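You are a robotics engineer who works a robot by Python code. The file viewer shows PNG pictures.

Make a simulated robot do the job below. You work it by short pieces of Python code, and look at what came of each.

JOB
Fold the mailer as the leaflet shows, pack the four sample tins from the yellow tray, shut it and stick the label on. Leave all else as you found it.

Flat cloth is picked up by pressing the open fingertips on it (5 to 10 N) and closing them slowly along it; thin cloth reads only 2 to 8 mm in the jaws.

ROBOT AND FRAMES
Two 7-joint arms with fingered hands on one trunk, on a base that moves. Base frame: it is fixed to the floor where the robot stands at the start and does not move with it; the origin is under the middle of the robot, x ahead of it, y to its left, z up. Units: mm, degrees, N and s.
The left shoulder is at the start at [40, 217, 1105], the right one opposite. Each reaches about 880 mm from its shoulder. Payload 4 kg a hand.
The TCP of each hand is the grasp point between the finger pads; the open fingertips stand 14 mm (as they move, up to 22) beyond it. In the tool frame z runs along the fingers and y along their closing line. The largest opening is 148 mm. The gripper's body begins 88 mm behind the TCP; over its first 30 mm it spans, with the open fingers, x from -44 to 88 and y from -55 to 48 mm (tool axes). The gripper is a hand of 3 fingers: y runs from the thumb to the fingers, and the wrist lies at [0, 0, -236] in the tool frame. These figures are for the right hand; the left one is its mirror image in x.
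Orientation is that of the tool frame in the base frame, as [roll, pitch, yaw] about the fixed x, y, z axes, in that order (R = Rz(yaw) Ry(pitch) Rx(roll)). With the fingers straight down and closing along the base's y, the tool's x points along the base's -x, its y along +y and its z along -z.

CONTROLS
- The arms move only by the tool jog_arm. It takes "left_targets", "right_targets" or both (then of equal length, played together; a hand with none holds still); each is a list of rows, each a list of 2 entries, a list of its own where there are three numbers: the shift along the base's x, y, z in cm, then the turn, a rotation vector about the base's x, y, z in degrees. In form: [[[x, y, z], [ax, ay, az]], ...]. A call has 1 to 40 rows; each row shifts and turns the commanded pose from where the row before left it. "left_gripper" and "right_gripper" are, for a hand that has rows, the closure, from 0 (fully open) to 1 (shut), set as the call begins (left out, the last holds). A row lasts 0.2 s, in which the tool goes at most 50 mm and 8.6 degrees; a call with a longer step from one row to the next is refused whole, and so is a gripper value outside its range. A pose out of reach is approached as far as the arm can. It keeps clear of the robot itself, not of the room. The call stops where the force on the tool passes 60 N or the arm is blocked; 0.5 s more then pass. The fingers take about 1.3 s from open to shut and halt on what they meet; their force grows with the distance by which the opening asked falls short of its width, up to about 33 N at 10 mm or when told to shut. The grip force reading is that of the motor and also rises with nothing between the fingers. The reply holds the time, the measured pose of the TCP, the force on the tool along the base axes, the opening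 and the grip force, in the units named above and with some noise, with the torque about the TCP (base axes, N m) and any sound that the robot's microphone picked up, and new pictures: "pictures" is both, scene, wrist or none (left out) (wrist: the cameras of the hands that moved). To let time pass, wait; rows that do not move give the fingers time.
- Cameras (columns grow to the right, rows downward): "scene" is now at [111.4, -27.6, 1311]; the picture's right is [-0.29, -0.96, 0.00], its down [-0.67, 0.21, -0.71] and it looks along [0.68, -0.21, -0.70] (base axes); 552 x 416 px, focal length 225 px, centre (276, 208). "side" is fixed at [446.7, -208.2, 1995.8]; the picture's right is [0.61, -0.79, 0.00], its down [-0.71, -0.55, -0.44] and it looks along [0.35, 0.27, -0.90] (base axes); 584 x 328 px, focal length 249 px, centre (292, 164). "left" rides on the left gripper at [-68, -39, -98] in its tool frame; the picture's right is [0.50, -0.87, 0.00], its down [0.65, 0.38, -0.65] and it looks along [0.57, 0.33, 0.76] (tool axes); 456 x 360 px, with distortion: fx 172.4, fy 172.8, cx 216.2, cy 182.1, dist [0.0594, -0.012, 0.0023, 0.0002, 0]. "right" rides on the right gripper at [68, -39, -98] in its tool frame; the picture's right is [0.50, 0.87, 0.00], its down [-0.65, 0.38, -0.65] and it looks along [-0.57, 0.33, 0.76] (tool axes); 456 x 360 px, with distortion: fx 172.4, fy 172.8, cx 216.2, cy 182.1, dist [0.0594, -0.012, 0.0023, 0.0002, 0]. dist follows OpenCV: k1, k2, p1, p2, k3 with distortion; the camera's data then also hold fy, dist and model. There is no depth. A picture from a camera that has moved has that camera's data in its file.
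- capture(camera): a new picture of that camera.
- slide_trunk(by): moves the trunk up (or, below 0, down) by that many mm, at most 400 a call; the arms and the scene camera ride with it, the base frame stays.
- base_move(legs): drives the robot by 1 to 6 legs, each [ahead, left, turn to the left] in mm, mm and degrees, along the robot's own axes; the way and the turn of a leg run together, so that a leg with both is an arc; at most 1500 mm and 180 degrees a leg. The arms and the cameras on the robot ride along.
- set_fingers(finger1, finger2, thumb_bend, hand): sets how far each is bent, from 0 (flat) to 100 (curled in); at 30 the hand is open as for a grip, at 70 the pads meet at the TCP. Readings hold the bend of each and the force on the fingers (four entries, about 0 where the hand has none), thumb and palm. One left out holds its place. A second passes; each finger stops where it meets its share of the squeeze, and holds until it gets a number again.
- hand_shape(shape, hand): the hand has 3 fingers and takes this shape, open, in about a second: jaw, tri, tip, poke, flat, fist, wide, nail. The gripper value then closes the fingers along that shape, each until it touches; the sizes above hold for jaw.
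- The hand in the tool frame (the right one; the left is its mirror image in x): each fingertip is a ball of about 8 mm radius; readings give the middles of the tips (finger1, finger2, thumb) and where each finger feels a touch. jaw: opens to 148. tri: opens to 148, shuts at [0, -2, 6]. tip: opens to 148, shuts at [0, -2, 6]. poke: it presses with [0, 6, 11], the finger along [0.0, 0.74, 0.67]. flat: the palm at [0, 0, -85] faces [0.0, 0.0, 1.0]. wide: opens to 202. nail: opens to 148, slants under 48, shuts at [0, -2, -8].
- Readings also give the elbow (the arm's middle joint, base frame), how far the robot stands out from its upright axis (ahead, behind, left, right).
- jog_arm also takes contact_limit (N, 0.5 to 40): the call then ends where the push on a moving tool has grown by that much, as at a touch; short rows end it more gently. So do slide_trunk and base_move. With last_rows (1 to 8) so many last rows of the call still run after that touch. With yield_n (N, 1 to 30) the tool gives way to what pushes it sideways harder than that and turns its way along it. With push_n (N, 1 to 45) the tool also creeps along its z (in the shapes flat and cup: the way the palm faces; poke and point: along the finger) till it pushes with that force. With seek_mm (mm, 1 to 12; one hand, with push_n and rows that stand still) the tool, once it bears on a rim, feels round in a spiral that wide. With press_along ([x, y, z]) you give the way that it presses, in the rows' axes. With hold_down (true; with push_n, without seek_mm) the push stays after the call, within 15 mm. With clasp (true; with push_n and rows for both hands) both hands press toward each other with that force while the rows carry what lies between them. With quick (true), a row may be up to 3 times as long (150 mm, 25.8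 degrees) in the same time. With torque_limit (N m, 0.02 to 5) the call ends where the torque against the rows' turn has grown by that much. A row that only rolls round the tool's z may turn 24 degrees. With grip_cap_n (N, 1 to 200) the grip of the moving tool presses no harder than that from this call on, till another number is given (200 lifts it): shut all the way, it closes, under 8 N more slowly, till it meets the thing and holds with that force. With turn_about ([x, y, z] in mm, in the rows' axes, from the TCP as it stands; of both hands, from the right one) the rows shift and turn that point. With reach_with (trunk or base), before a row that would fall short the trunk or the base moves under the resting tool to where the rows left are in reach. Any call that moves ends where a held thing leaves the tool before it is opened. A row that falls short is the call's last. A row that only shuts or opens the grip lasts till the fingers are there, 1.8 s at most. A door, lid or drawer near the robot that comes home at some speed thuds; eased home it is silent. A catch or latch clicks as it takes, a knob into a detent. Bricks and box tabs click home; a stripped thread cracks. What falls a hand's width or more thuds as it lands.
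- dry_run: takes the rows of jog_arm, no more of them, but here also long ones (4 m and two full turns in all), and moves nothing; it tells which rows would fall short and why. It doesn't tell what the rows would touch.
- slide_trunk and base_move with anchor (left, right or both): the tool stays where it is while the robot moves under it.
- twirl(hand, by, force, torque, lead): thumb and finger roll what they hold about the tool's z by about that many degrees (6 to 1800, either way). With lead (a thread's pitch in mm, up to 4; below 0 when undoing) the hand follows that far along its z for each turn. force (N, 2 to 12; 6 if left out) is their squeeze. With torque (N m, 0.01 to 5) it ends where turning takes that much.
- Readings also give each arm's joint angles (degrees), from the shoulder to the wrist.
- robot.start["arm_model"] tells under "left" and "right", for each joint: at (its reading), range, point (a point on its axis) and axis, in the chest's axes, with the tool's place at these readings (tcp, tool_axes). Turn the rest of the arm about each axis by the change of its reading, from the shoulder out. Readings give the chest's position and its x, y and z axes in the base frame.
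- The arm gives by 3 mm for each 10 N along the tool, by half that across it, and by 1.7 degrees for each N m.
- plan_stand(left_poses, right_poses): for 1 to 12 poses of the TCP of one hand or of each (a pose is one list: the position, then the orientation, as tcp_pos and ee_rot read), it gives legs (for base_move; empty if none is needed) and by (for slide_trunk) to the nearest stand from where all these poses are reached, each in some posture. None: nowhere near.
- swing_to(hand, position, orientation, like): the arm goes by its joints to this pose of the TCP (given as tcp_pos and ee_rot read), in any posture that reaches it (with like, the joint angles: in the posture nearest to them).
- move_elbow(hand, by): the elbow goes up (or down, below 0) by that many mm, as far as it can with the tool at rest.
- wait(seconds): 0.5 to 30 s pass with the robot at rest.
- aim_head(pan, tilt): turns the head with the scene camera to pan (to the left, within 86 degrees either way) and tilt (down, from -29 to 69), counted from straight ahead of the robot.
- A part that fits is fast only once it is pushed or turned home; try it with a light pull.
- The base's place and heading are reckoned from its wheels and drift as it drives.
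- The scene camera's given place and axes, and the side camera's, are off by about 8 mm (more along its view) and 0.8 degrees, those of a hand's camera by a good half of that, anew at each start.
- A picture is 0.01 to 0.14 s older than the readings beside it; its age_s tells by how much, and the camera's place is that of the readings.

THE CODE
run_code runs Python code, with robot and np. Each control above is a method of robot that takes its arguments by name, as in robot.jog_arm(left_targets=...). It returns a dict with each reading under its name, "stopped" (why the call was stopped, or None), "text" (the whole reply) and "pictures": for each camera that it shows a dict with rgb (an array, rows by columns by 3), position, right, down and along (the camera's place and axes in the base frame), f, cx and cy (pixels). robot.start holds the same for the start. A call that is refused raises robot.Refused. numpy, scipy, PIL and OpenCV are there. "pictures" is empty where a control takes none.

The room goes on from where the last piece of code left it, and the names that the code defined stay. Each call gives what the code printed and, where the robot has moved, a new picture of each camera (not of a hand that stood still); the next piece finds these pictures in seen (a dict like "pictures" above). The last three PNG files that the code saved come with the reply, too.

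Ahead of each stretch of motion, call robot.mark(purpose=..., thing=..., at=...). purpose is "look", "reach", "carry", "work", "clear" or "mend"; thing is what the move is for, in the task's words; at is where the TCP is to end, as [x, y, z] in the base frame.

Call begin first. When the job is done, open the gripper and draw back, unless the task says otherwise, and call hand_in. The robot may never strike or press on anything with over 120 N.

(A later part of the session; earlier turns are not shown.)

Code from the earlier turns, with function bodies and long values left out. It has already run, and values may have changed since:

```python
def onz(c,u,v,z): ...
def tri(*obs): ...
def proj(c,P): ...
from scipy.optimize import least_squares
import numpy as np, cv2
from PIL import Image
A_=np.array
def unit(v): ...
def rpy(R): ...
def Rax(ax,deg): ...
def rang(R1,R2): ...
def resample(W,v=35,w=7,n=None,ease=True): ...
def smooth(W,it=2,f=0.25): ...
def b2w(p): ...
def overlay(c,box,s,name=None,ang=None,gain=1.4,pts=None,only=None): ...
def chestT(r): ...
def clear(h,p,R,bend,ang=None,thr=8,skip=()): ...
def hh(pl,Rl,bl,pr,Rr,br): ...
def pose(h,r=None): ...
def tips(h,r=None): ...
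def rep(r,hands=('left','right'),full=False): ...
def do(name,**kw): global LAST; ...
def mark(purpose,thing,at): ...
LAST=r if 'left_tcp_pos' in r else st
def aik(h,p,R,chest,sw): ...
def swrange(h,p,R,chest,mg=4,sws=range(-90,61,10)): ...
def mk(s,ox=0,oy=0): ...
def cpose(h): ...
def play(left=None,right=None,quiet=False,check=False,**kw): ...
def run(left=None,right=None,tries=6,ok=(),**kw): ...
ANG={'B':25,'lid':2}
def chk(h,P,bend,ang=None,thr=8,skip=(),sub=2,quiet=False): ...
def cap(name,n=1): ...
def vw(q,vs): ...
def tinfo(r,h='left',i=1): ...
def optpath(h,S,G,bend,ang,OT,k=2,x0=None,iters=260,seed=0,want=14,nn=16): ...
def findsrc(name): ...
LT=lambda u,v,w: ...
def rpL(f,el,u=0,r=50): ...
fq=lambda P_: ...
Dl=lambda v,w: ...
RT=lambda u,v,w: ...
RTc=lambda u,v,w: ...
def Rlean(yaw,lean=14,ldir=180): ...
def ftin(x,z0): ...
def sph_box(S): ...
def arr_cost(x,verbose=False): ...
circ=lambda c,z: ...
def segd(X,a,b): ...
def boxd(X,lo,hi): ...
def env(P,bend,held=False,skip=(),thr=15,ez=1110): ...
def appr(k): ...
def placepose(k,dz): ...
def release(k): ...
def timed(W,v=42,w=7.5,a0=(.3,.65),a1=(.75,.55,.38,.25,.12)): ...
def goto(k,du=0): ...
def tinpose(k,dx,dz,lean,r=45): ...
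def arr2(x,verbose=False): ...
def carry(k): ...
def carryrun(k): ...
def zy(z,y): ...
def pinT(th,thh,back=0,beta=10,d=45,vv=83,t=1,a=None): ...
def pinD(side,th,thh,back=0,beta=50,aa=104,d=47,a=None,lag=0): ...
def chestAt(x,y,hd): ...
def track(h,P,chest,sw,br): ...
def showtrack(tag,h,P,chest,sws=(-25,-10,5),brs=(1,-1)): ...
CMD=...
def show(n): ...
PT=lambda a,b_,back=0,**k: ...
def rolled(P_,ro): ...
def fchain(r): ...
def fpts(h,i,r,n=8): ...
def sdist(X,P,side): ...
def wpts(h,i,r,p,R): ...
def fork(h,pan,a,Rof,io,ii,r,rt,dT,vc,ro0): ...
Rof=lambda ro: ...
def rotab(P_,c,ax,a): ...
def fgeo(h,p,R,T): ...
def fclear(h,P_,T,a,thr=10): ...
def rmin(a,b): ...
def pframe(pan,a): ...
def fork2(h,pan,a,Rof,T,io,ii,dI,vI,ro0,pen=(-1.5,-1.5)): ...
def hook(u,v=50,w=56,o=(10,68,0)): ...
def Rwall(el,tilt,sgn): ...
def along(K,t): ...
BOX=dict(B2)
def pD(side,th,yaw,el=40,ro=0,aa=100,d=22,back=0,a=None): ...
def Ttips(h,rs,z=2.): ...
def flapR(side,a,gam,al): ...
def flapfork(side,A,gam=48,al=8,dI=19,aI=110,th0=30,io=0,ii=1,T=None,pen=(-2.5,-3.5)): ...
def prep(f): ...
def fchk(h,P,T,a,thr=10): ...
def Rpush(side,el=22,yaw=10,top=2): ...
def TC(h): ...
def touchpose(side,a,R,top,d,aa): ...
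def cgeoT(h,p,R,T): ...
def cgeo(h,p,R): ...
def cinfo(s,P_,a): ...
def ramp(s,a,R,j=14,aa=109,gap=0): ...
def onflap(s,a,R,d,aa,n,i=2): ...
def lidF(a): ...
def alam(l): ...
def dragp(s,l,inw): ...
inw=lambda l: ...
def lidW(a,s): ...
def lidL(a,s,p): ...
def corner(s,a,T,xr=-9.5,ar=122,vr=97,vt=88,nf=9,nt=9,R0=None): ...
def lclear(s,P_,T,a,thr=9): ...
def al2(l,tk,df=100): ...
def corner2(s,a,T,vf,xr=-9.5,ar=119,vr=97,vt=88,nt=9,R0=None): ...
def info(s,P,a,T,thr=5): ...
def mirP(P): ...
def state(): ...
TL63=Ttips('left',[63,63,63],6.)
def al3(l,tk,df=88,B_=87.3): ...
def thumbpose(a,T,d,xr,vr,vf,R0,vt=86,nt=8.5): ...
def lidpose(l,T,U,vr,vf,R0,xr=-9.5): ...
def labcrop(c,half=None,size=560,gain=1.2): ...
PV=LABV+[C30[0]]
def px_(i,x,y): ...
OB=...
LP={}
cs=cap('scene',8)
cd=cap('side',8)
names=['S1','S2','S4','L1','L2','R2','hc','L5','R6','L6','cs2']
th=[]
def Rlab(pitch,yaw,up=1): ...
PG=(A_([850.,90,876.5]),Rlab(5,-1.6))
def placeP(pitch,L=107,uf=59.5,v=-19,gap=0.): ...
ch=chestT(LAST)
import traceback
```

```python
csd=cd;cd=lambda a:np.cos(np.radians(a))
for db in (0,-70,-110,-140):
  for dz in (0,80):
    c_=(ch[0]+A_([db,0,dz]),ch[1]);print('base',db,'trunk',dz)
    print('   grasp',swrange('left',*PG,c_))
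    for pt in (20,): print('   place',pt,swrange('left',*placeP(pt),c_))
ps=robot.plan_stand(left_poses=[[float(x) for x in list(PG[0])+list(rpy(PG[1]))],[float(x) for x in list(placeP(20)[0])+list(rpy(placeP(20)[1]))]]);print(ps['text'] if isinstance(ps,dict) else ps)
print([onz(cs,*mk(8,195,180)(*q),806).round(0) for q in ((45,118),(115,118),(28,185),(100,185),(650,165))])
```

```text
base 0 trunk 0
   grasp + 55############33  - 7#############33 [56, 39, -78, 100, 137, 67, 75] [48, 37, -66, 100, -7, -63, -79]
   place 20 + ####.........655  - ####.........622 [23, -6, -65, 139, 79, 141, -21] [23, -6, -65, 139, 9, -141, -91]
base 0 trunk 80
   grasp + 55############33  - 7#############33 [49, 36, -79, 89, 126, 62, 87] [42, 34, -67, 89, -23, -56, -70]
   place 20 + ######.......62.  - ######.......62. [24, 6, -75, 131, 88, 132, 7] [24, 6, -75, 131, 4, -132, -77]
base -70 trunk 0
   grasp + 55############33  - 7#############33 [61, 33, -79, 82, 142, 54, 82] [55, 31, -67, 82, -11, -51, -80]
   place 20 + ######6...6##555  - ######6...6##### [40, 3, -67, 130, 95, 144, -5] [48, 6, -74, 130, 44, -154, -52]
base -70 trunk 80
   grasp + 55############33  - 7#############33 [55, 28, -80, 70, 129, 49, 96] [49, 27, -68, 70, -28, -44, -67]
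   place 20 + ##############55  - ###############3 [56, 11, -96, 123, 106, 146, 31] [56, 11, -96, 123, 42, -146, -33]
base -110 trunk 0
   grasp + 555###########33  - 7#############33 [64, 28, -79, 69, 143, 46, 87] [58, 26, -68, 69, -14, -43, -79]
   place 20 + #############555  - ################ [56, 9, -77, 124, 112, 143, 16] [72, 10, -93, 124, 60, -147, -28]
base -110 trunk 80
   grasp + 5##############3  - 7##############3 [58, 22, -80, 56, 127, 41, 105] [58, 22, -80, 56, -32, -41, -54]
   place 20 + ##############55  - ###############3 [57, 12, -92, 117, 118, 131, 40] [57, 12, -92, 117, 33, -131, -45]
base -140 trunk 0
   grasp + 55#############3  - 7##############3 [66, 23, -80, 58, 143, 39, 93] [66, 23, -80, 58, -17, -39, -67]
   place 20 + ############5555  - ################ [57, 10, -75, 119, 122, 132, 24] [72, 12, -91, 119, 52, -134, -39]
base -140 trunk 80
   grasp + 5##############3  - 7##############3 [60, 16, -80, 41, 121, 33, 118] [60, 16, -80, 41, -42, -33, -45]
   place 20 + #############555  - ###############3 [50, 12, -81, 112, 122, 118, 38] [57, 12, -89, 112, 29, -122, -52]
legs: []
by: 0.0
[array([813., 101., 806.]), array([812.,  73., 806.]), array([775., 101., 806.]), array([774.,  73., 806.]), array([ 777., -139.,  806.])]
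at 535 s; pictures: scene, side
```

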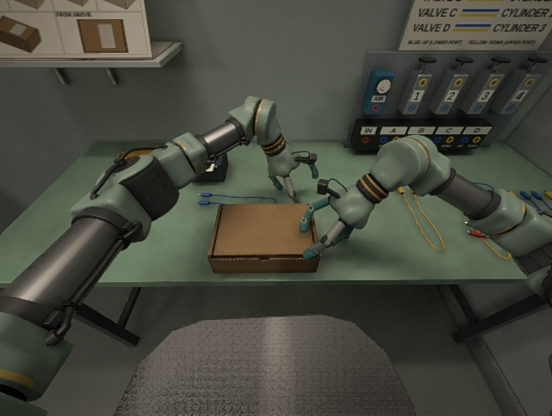

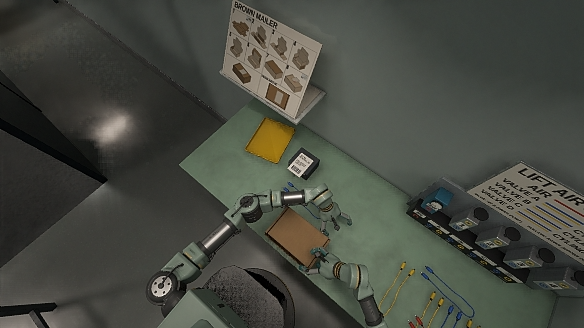

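```python
def fk(h,q,chest):
    M=robot.start['arm_model'][h];R=np.eye(3);t=np.zeros(3);pts=[]
    for i in range(7):
        ax=A_(M['axis'][i],float);pt=A_(M['point'][i],float);pts.append(R@pt+t);Q=Rax(ax,q[i]-M['at'][i])
        t=R@(pt-Q@pt)+t;R=R@Q
    cp,CR_=chest;off=cp+A_([4,0,-3.5])
    return off+CR_@(R@A_(M['tcp'],float)+t),CR_@R@A_(M['tool_axes'],float).T,[off+CR_@p for p in pts]
p_,R_,_=fk('left',LAST['left_joint angles'],ch);print(p_,pose('left')[0],rang(R_,pose('left')[1]))
chb=(ch[0]+A_([-110,0,0]),ch[1])
PUp=(A_([790.,-110,1000]),pose('left')[1])
qa=min([q for sw in range(-30,20,5) for q,m_,e in aik('left',*PUp,ch,sw)],key=lambda q:np.abs(q-LAST['left_joint angles']).sum());print('qa',qa.round())
PRE=(A_([745.,100,945]),Rlab(8,-1.6))
for sw in (-30,-10,10):
  for qb,m_,e in aik('left',*PRE,chb,sw):
    if qb[5]<0 and m_>0:
        print(sw,qb.round())
        if sw==-10:
            QB=qb
            for t in np.linspace(0,1,9):
                p_,R_,pts=fk('left',qa+(qb-qa)*t,chb);print('   ',p_.round(),R_[:,2].round(2),'elbow',pts[3].round())
```

```text
[ 770.1 -201.8  861.5] [ 768.9 -202.5  861.8] 0.3956057513128516
qa [  95.    9.  -73.   50. -114.  108. -175.]
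-30 [ 49.  37. -52. 106.  11. -67. -98.]
-10 [ 65.  43. -77. 106.  11. -70. -76.]
    [ 680. -110. 1000.] [ 0.  -0.4 -0.9] elbow [ 451.  140. 1138.]
    [ 696. -145. 1000.] [ 0.1 -0.6 -0.8] elbow [ 450.  166. 1114.]
    [ 705. -172. 1020.] [ 0.2 -0.8 -0.5] elbow [ 445.  192. 1090.]
    [ 716. -179. 1050.] [ 0.3 -0.9 -0.3] elbow [ 437.  218. 1068.]
    [ 733. -158. 1076.] [ 0.5 -0.9 -0. ] elbow [ 425.  243. 1046.]
    [ 754. -112. 1082.] [ 0.6 -0.8  0.1] elbow [ 411.  268. 1027.]
    [ 771.  -47. 1060.] [ 0.8 -0.5  0.2] elbow [ 393.  291. 1009.]
    [ 771.   26. 1010.] [ 1.  -0.3  0.1] elbow [374. 314. 994.]
    [745. 100. 945.] [ 1.  -0.  -0.1] elbow [352. 336. 982.]
10 [  84.   43. -104.  106.   12.  -74.  -55.]
at 535 s; pictures: none, as the robot has not moved
```

```python
p_,R_,_=fk('left',qa+(QB-qa)*0.15,ch);LUp=(p_+A_([-10,15,-5.]),R_)
pl,Rl=pose('left');pr,Rr=pose('right')
RUp=(A_([655.,-290,975]),zy([-0.05,0.55,-0.83],unit(np.cross(np.cross(unit(A_([-0.05,0.55,-0.83])),A_([1.,0,0])),unit(A_([-0.05,0.55,-0.83]))))))
print(rang(RUp[1],Rr))
WLf=[(pl,Rl),(pl-Rl[:,2]*55+[8,0,0],Rl),LUp];WRt=[(pr,Rr),(pr+A_([0,-8,45.]),Rr),RUp]
n=8;PL_=resample(smooth(WLf),n=n);PR_=resample(smooth(WRt),n=n)
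fchk('left',PL_,TL63,ANG,10);fchk('right',PR_[1:],A_(LAST['right_fingertips'],float),ANG,10)
print([hh(*a,[45]*3,*b,[59,54,46])[0] for a,b in zip(PL_,PR_)])
CMD['right']=None
mark('clear','mailer lid',RUp[0])
r=run(left=PL_,right=PR_,check=True,tries=8,left_gripper=0.68,grip_cap_n=8)
print(LAST['left_shape'],LAST['left_fingertips'])
cs=cap('scene',3);cr=cap('right',3)
aa=al3(90,87,B_=89.5)
overlay(cs,(195,180,335,290),8,'a.png',ang=aa,gain=1.8,only=('lid','F','SL','SR'))
overlay(cr,(0,0,456,360),2.5,'c.png',ang=aa,gain=1.3,only=('lid','F'))
```

```text
27.55868712974323
  fchk left {'B:f2': (9.0, 1), 'lid:f2': (9.0, 1)}
  fchk right {'lid:f0': (6.6, 0), 'SR:f1': (9.0, 0)}
[83, 85, 86, 95, 102, 107, 116, 121]
t 537.0 stopped: None
  left p [795.8, -137.1, 998.6] rot [171.5, 43.6, 88.6] F [-0.3, 0.5, 0.3] T [-0.03, -0.03, 0.01] w 45.3 gf 0.1 bend [58.0, 57.0, 58.0] ff [0.0, 0.1, 0.1, 0.0, 0.0, 0.1]
    q [84.0, 16.6, -62.2, 65.6, -108.0, 87.4, -158.2] elbow [550.9, 187.4, 1081.1] tips(box) [[199.3, -48.9, 210.7], [199.4, -9.8, 174.3], [152.5, -33.7, 187.9]]
  right p [654.2, -291.9, 968.6] rot [-176.7, -33.1, 89.5] F [1.1, 0.1, 0.3] T [0.01, -0.01, 0.0] w 61.7 gf 0.1 bend [60.0, 54.0, 46.0] ff [0.1, 0.0, 0.0, 0.0, 0.0, 0.0]
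    q [80.8, 48.9, -62.9, 95.6, -103.4, 107.0, -165.9] elbow [452.6, -581.0, 1075.3] tips(box) [[57.9, -161.5, 171.7], [63.4, -206.6, 143.2], [-15.2, -183.6, 163.0]]
  >> left joints allow a turn about the tool's z of: [10.0, -350.0]
  >> right joints allow a turn about the tool's z of: [360.0, 0.0]
   cmd-meas left [ 2.1  0.6 -0.6] 0.3
   cmd-meas right [0.8 1.9 6.4] 0.6
jaw [[-26.3, 16.2, 6.7], [27.1, 16.2, 6.1], [0.3, -31.1, 5.8]]
at 537 s; pictures: scene, right, left, side, a.png, c.png
```

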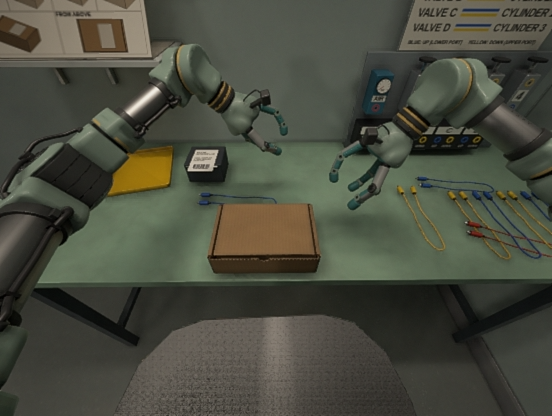

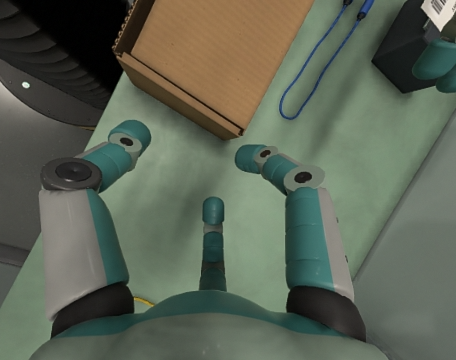

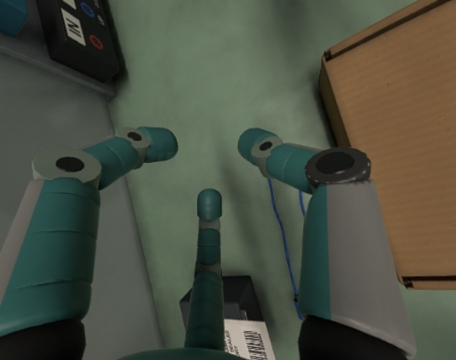

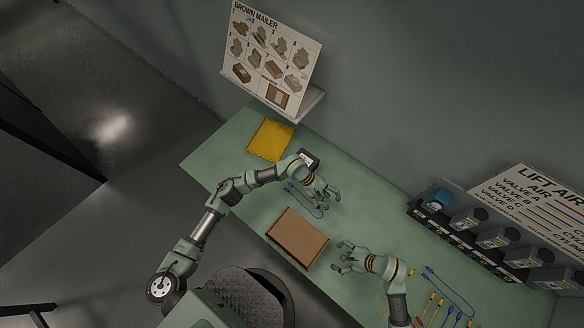

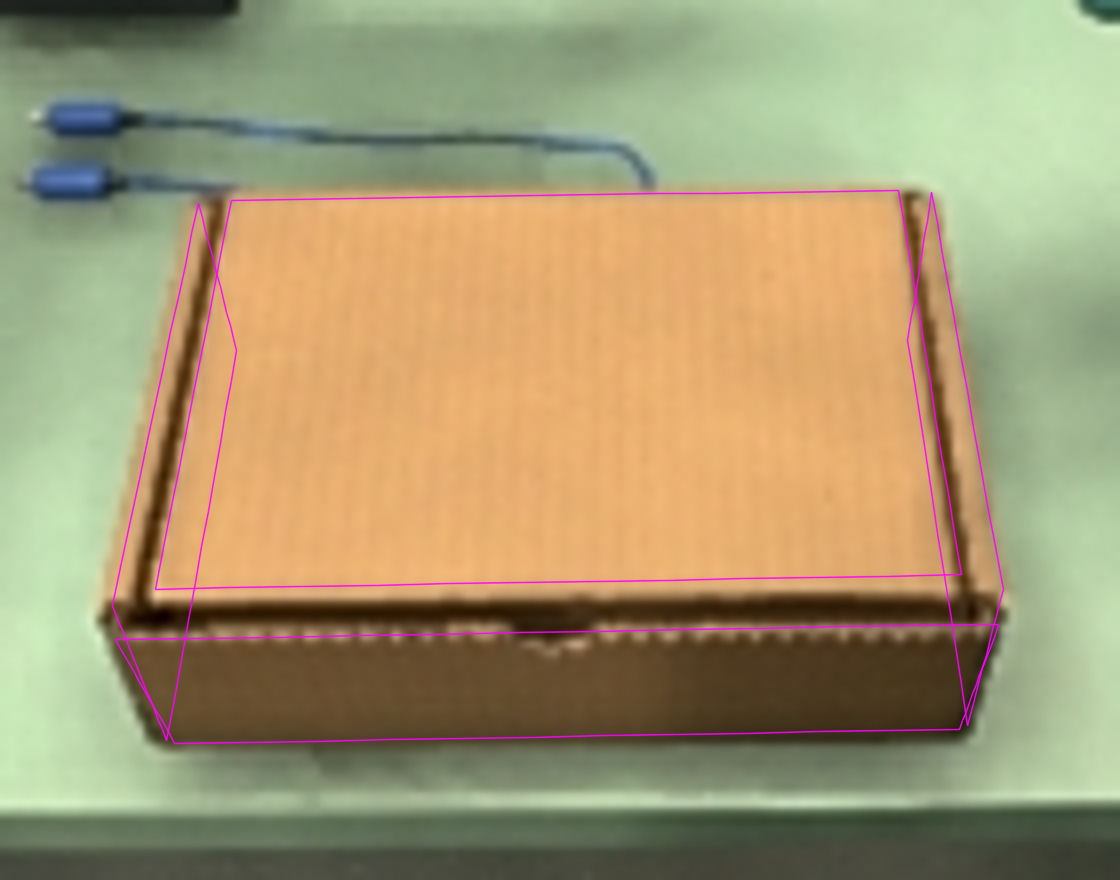

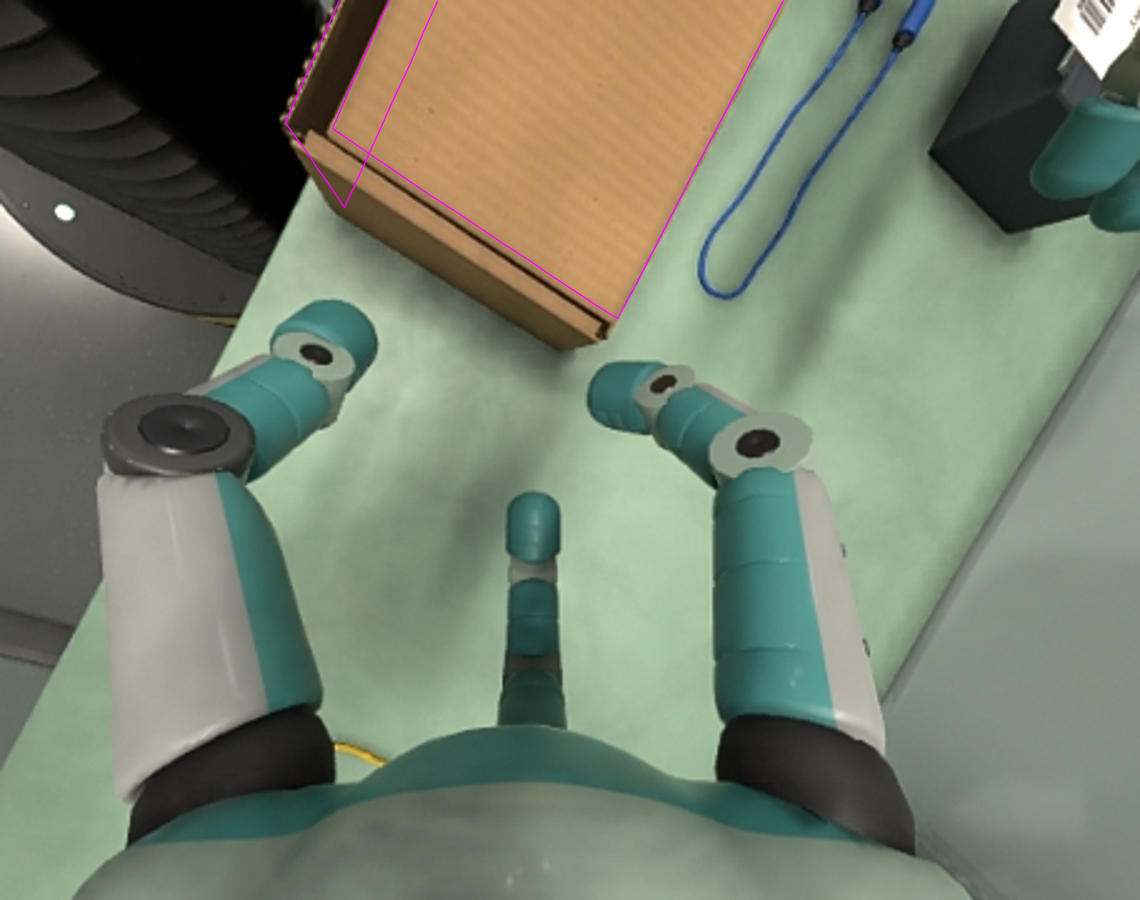

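```python
CSshut=cs
mark('reach','label',PRE[0])
r=do('base_move',legs=[[-110,0,0]]);CMD['left']=CMD['right']=None
print(r['stopped'],r['robot x, y, heading'],r['left_tcp_pos'],r['right_tcp_pos'])
assert r['stopped'] is None
PRE=(A_([752.,96,930]),Rlab(7,-1.6))
qb=min([q for q,m_,e in aik('left',*PRE,chestT(LAST),-10) if q[5]<0],key=lambda q:np.abs(q-QB).sum());print(qb.round())
for t in np.linspace(0,1,9):
    p_,R_,pts=fk('left',A_(LAST['left_joint angles'])+(qb-A_(LAST['left_joint angles']))*t,chestT(LAST));print('   ',p_.round(),R_[:,2].round(2),hh(p_,R_,[58]*3,*pose('right'),[59,54,46]),clear('left',p_,R_,[58]*3,ANG,25))
r=do('swing_to',hand='left',position=[float(x) for x in PRE[0]],orientation=[float(x) for x in rpy(PRE[1])],like=[float(x) for x in qb]);CMD['left']=None
rep(r,['left'])
cs=cap('scene',3);cl=cap('left',3)
LQ=A_([LP[k] for k in ('NL','NR','FR','FL')])
overlay(cs,(130,110,350,290),5,'a.png',ang=aa,gain=1.5,only=('lid','F','SL','SR'),pts=LQ)
overlay(cl,(0,0,456,360),2.5,'b.png',ang=False,gain=1.5,pts=LQ)
```

```text
None [45.9, -105.9, -0.1] [688.7, -137.9, 998.1] [546.4, -291.2, 969.4]
[ 63.  41. -77. 104.   6. -69. -75.]
    [ 688. -137.  999.] [ 0.1 -0.7 -0.7] (137, 'tip2', 'f0.2') {}
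    [ 693. -160. 1018.] [ 0.2 -0.8 -0.5] (121, 'tip2', 'f0.1') {}
    [ 700. -171. 1044.] [ 0.3 -0.9 -0.3] (117, 'tip2', 'f0.1') {}
    [ 712. -163. 1068.] [ 0.4 -0.9 -0.1] (139, 'f2.2', 'f0.1') {}
    [ 730. -135. 1082.] [ 0.5 -0.8  0.1] (180, 'f2.2', 'f0.1') {}
    [ 751.  -90. 1075.] [ 0.7 -0.7  0.2] (227, 'f1.1', 'f0.1') {}
    [ 768.  -33. 1045.] [ 0.8 -0.5  0.2] (259, 'f1.1', 'f0.2') {}
    [771.  31. 993.] [ 1.  -0.3  0.1] (291, 'palm', 'tip0') {}
    [752.  96. 930.] [ 1.  -0.  -0.1] (302, 'body-240', 'tip0') {}
t 544.0 stopped: None
  left p [752.7, 96.2, 930.9] rot [-96.7, 0.3, -91.7] F [-0.2, -0.1, -0.5] T [-0.01, 0.02, -0.04] w 45.2 gf 0.0 bend [57.0, 57.0, 58.0] ff [0.0, 0.0, 0.0, 0.0, 0.1, 0.0]
    q [61.1, 40.8, -74.5, 103.2, 5.0, -68.0, -76.8] elbow [348.2, 328.5, 968.2] tips(box) [[139.5, 231.8, 111.2], [138.4, 178.4, 111.0], [143.9, 204.9, 158.1]]
at 544 s; pictures: scene, right, left, side, a.png, b.png
```

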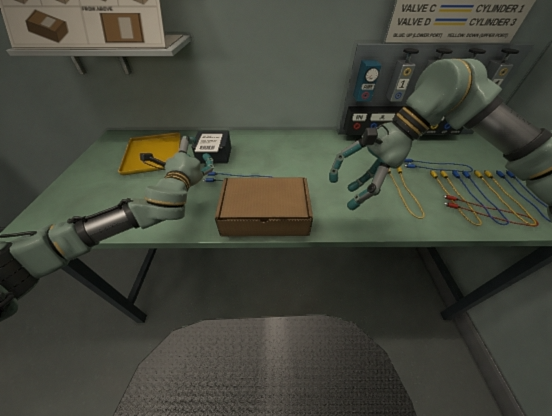

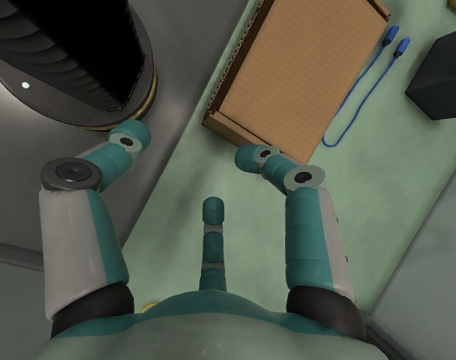

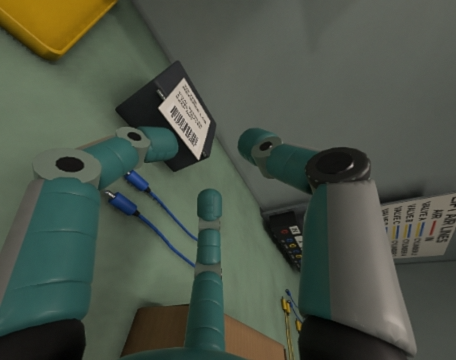

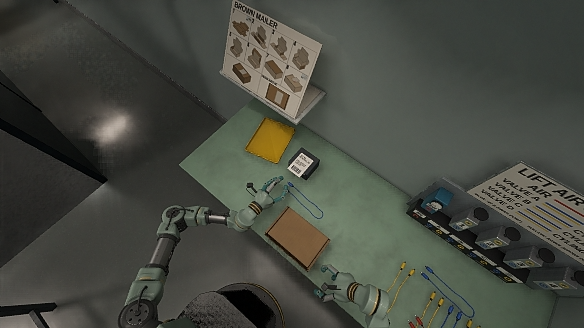

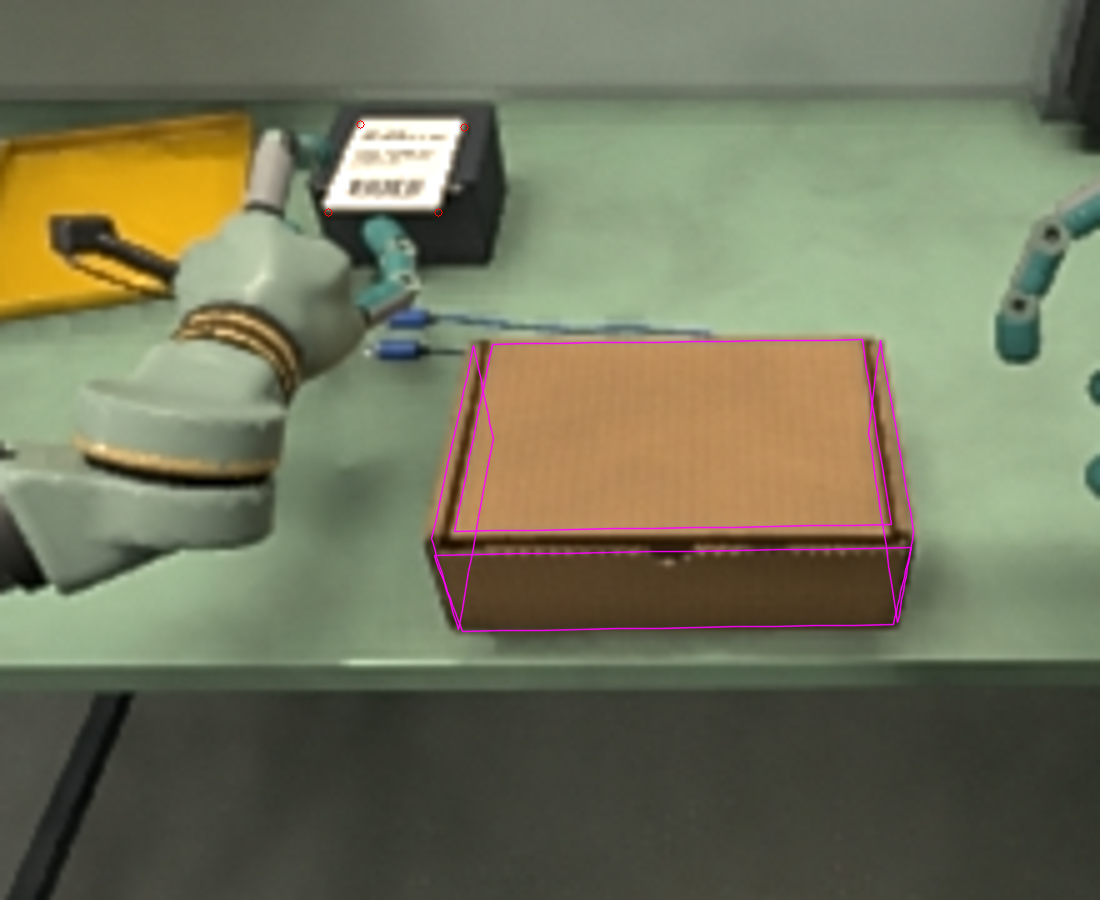

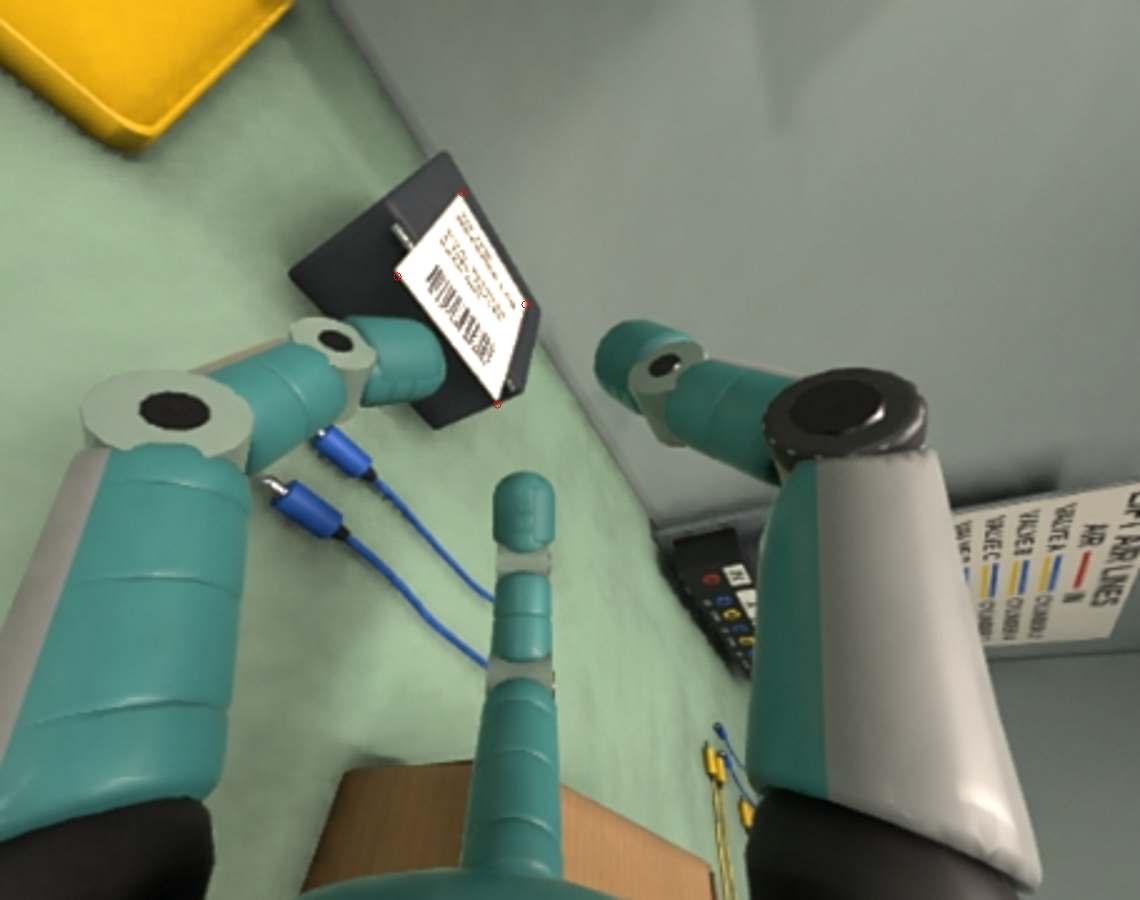

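```python
def labc(x,W_=75,L_=115):
    Q=Rax([0,0,1],x[3]);return {k:x[:3]+Q@A_(v) for k,v in {'NL':(0,W_/2,0),'NR':(0,-W_/2,0),'FR':(L_,-W_/2,0),'FL':(L_,W_/2,0)}.items()}
new=[(cl,mk(2.5),{'NL':(394,272),'NR':(499,401),'FR':(525,305),'FL':(461,195)},2.),(cs,mk(5,130,110),{'NL':(322,211),'NR':(438,211),'FR':(466,119),'FL':(360,119)},0.7)]
def f(x):
    C=labc(x);o=[w*(proj(c,C[k][None])[0]-m(*q)) for c,m,O,w in new for k,q in O.items()]
    o+=[0.5*(proj(PV[i],C[k][None])[0]-px_(i,*q)) for k in C for i,q in OB[k].items()]
    return np.concatenate(o)
s_=least_squares(f,[842,90,874.5,-1.5],loss='soft_l1');print(s_.x.round(1),np.sqrt(np.mean(s_.fun**2)).round(2),s_.fun[:16].round(1));LAB=s_.x
overlay(cl,(140,60,230,180),9,'b.png',ang=False,gain=1.8,pts=A_(list(labc(LAB).values())))
```

```text
[842.3  91.7 874.8  -2. ] 0.6 [ 1.3 -0.3 -1.6  0.7  0.5 -1.3 -0.7  0.5  0.5  0.  -0.3 -0.  -0.4  1.   0.4  1. ]
at 544 s; pictures: b.png
```

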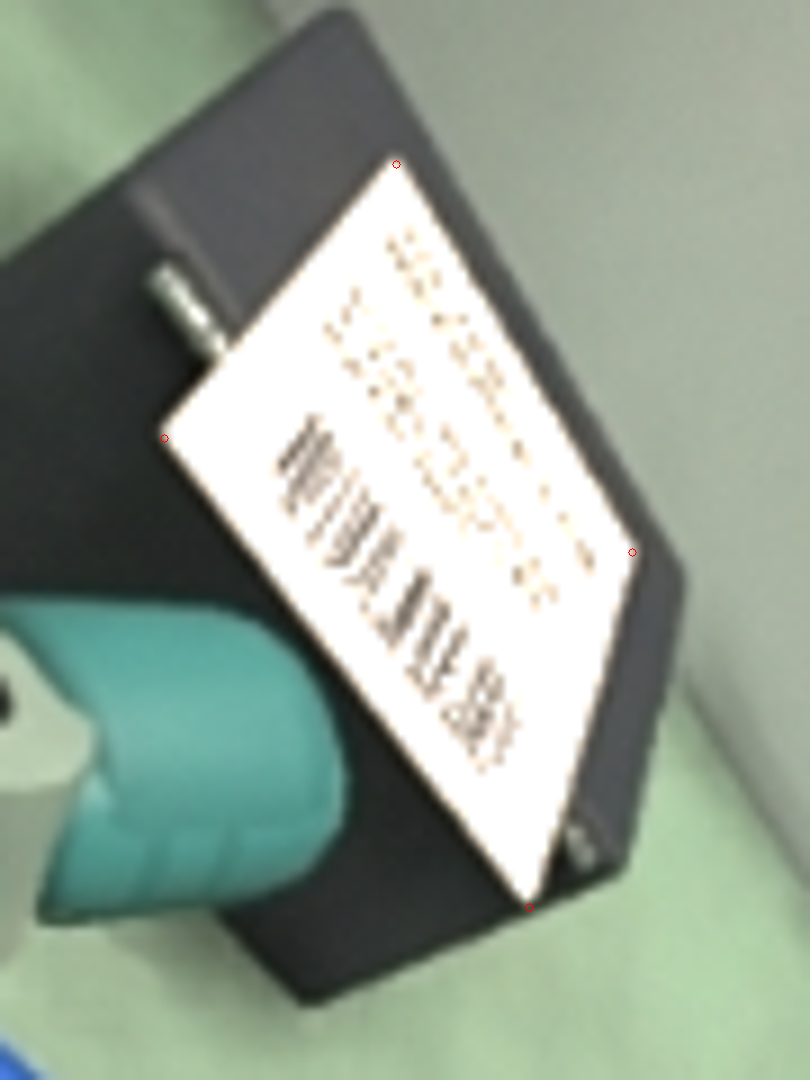

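```python
Rg=Rlab(4,-2);PG=(A_([848.5,91.5,872.7]),Rg)
W=[cpose('left'),(PG[0]+A_([-58,2,8.]),Rlab(5,-2)),(PG[0]+A_([-28,1,1.]),Rg),PG]
PP_=timed(smooth(W),v=24,w=5)
print(len(PP_));chk('left',[cpose('left')]+PP_,[58]*3,ANG,20)
mark('reach','label',PG[0])
r=run(left=PP_,check=True)
cl=cap('left',3)
overlay(cl,(0,0,456,360),2.5,'b.png',ang=False,gain=1.5,pts=A_(list(labc(LAB).values())))
```

```text
10
  chk left 11 {}
t 546.5 stopped: None
  left p [847.5, 90.7, 872.5] rot [-94.5, -0.1, -91.6] F [-0.9, 0.6, -0.1] T [-0.03, 0.06, -0.03] w 45.2 gf 0.1 bend [57.0, 57.0, 58.0] ff [0.1, 0.0, 0.0, 0.0, 0.1, 0.0]
    q [61.9, 28.1, -77.4, 69.9, -16.0, -45.6, -68.1] elbow [385.3, 257.1, 948.1] tips(box) [[235.0, 228.2, 52.8], [234.0, 174.8, 52.9], [237.6, 201.6, 100.0]]
  >> left joints allow a turn about the tool's z of: [160.0, -280.0]
   cmd-meas left [1.  0.8 0.2] 0.6
at 547 s; pictures: scene, left, side, b.png
```

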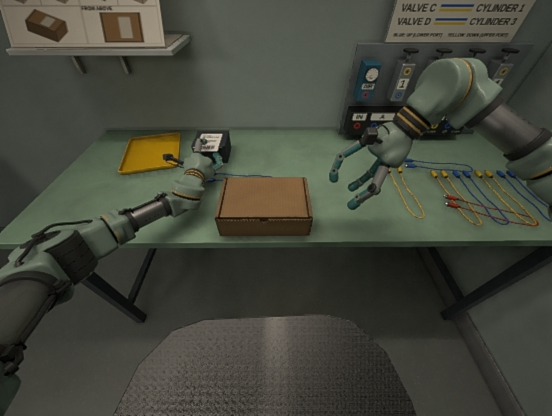

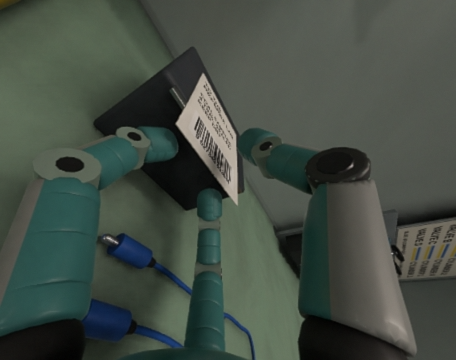

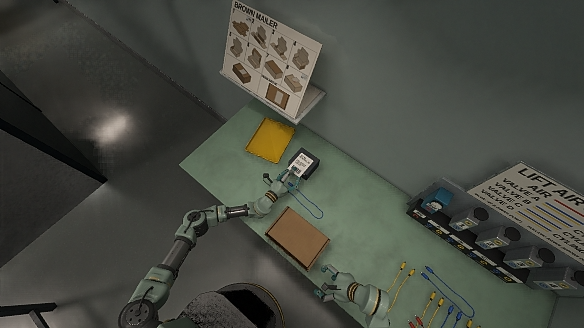

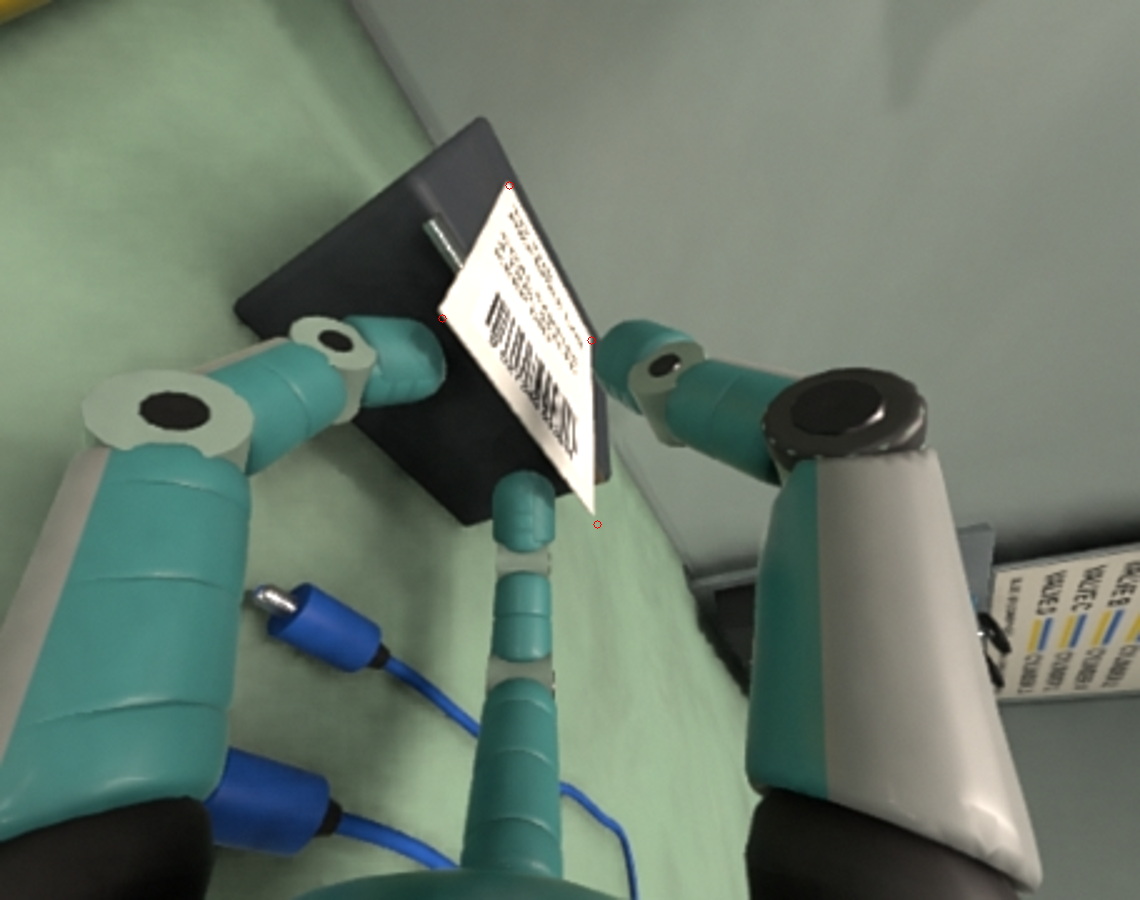

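```python
new.append((cl,mk(2.5),{'NL':(439,311),'NR':(595,517),'FL':(508,184)},3.))
s_=least_squares(f,LAB,loss='soft_l1');print(s_.x.round(1),np.sqrt(np.mean(s_.fun**2)).round(2),s_.fun[:22].round(1));LAB=s_.x
for k in ('NL','NR'): print(k,tri((new[0][0],*new[0][1](*new[0][2][k])),(cl,*mk(2.5)(*new[2][2][k]))))
print(tips('left'))
csd=cap('side',3);overlay(csd,(270,135,330,200),15,'b.png',ang=False,gain=1.5)
```

```text
[843.9  92.6 874.3  -2.3] 0.81 [ 0.5 -2.8 -2.7 -1.3  0.  -2.  -1.  -0.2  0.4 -0.1 -0.4 -0.1 -0.4  1.   0.4  0.9  0.5  0.3 -0.8  2.8  0.4  0. ]
NL (array([846.9, 129.3, 872.8]), [0.7, 0.7])
NR (array([846.7,  50.9, 872.7]), [0.0, 0.0])
[[853.6 116.8 855.8]
 [851.6  63.4 855.9]
 [855.7  90.2 903. ]]
at 547 s; pictures: b.png
```

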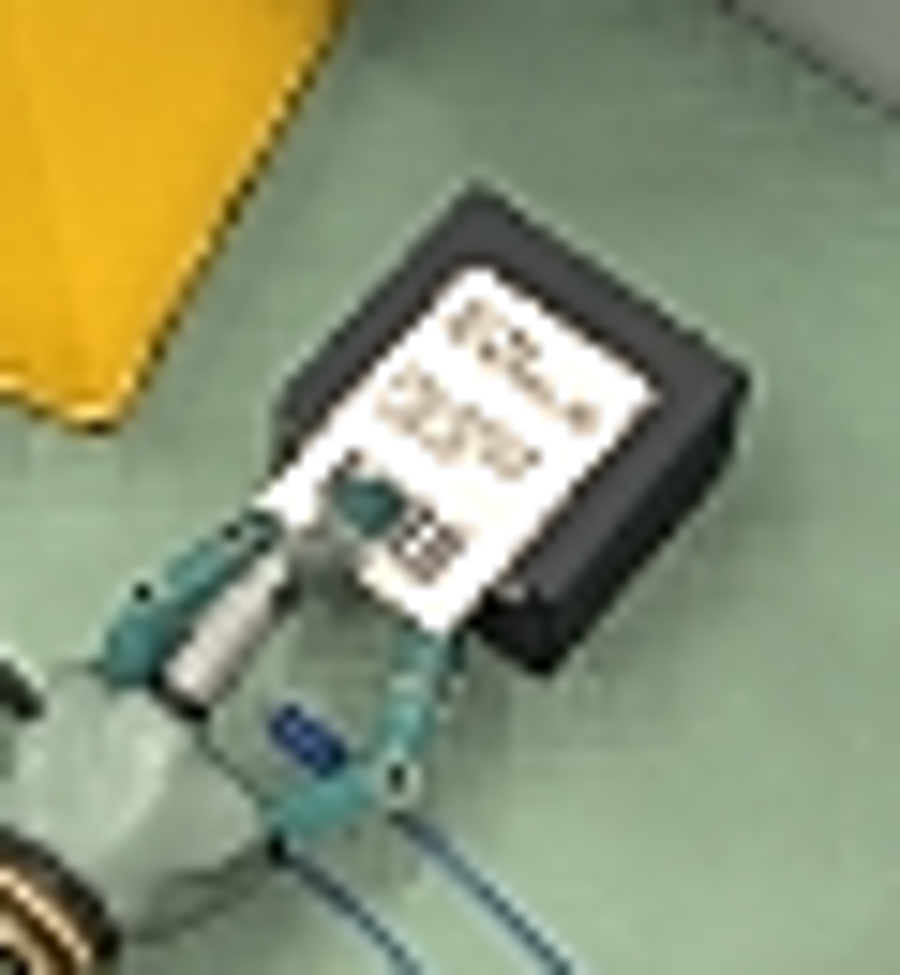

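```python
PG2=(PG[0]+A_([4,0,-0.7]),Rg)
mark('reach','label',PG2[0])
r=play(left=[PG2]*6,left_gripper=1.0,grip_cap_n=7)
print(LAST['left_fingertips'])
cl=cap('left',3)
overlay(cl,(0,0,456,360),2.5,'b.png',ang=False,gain=1.5,pts=A_(list(labc(LAB).values())))
```

```text
t 548.3 stopped: None
  left p [853.1, 90.7, 870.2] rot [-94.5, -0.1, -91.6] F [0.7, -0.5, 1.4] T [0.0, -0.02, -0.01] w 0.0 gf 4.4 bend [70.0, 69.0, 68.0] ff [0.1, 0.0, 0.0, 0.0, 1.2, 0.0]
    q [62.2, 27.5, -77.4, 68.5, -16.5, -44.8, -67.9] elbow [387.0, 253.2, 948.6] tips(box) [[241.7, 209.0, 63.2], [241.6, 195.6, 63.3], [241.2, 202.1, 79.0]]
  >> left_mean force: [-0.08, -0.12, 0.56]
  >> left_touch: [-, -, [0.4, -5.1, 7.3]]
  >> right_mean force: [0.2, -0.04, 0.18]
  >> left joints allow a turn about the tool's z of: [160.0, -280.0]
   cmd-meas left [-0.6  0.8  1.8] 0.6
[[-7.0, 3.4, 7.0], [6.4, 3.4, 7.0], [-0.1, -12.3, 5.3]]
at 548 s; pictures: scene, left, side, b.png
```

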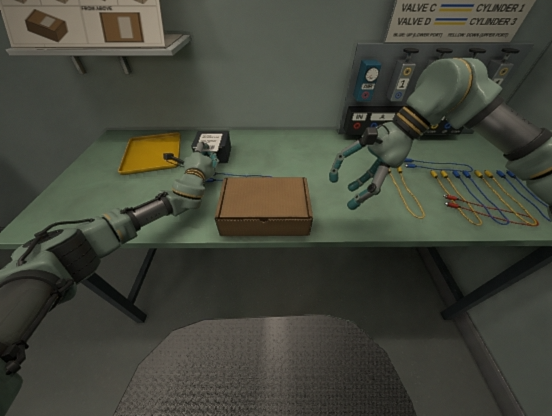

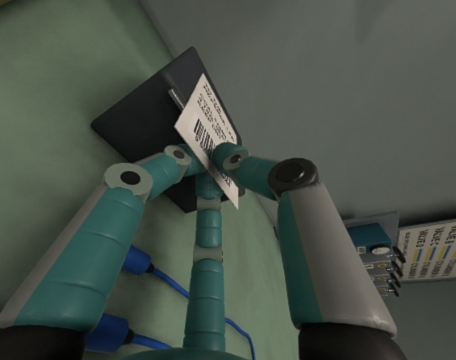

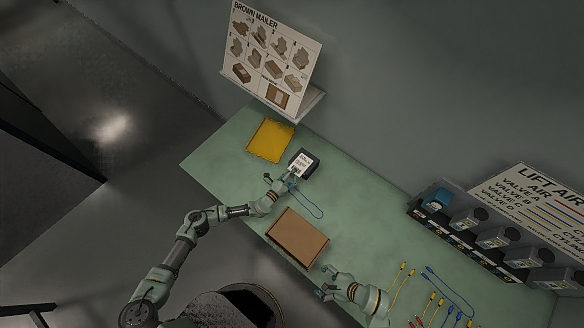

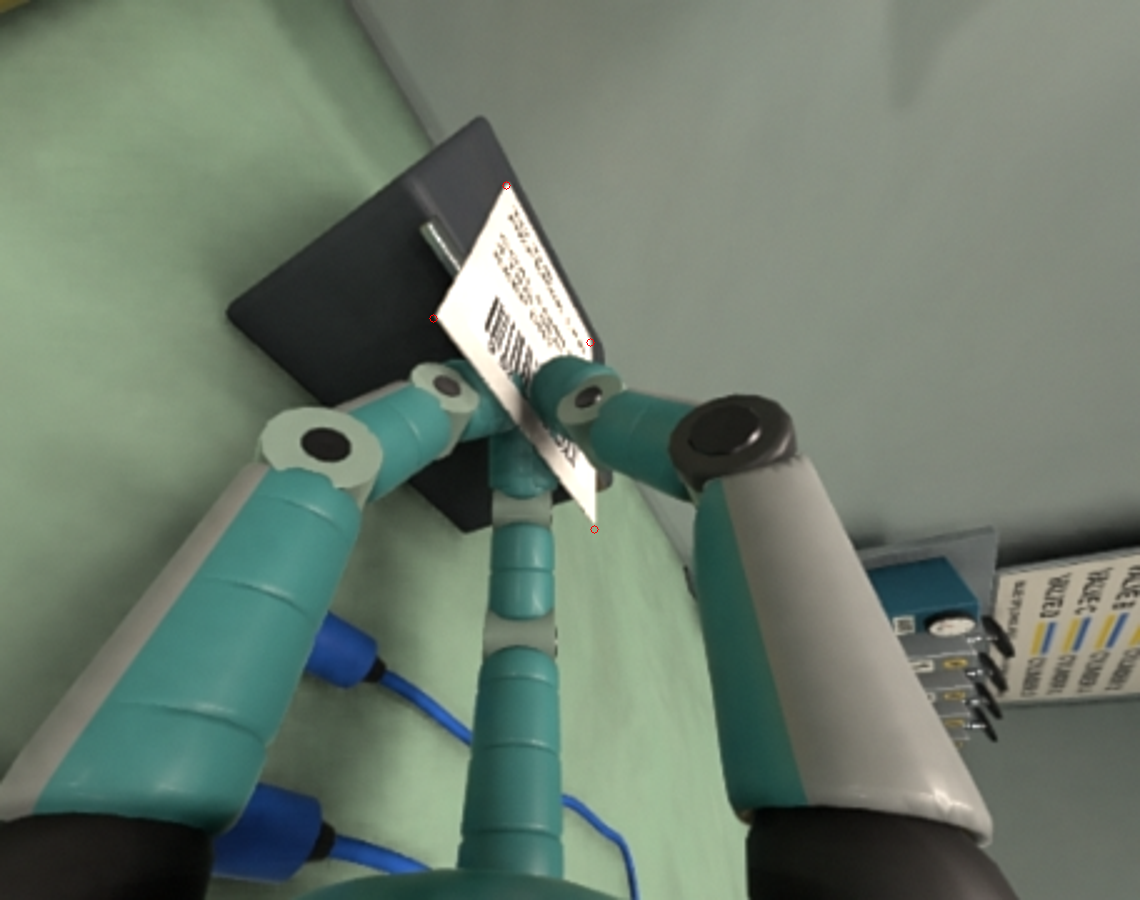

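```python
p=PG2[0];dx_=Rg[:,2]*[1,1,0];dx_=unit(dx_)
P1=(p+A_([0,0,2.5]),Rg);P2=(p-30*dx_+A_([0,0,8.]),Rg)
mark('carry','label',P2[0])
r=play(left=[P1,P1]+resample([P1,P2],n=4,ease=False),grip_cap_n=12,contact_limit=8)
print(LAST['left_fingertips'])
cl=cap('left',3);csd=cap('side',3)
overlay(cl,(0,0,456,360),2.5,'b.png',ang=False,gain=1.5,pts=A_(list(labc(LAB).values())));overlay(csd,(270,135,330,200),15,'a.png',ang=False,gain=1.5)
```

```text
t 549.7 stopped: stopped in row 4 (left hand): the force on the tool changed by as much as was asked; the commanded pose now lies on the row's line, as far along as the tool got
  left p [850.7, 89.9, 873.5] rot [-94.6, -0.1, -91.6] F [-2.6, -0.3, -1.0] T [-0.01, 0.0, 0.05] w 1.9 gf 11.9 bend [71.0, 71.0, 69.0] ff [0.1, 0.0, 0.0, 0.0, 10.3, 0.0]
    q [62.3, 27.6, -77.4, 68.9, -15.9, -45.0, -68.4] elbow [383.2, 253.1, 953.3] tips(box) [[237.6, 206.0, 67.7], [236.9, 194.8, 66.6], [238.1, 201.3, 79.2]]
  >> left_touch: [-, -, [-0.2, -3.9, 6.0]]
  >> left joints allow a turn about the tool's z of: [160.0, -280.0]
  >> stopped in row 4 (left hand): the force on the tool changed by as much as was asked; the commanded pose now lies on the row's line, as far along as the tool got
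[[-4.8, 2.4, 5.2], [6.4, 3.5, 4.7], [-0.1, -9.1, 4.8]]
at 550 s; pictures: scene, side, b.png, a.png
```

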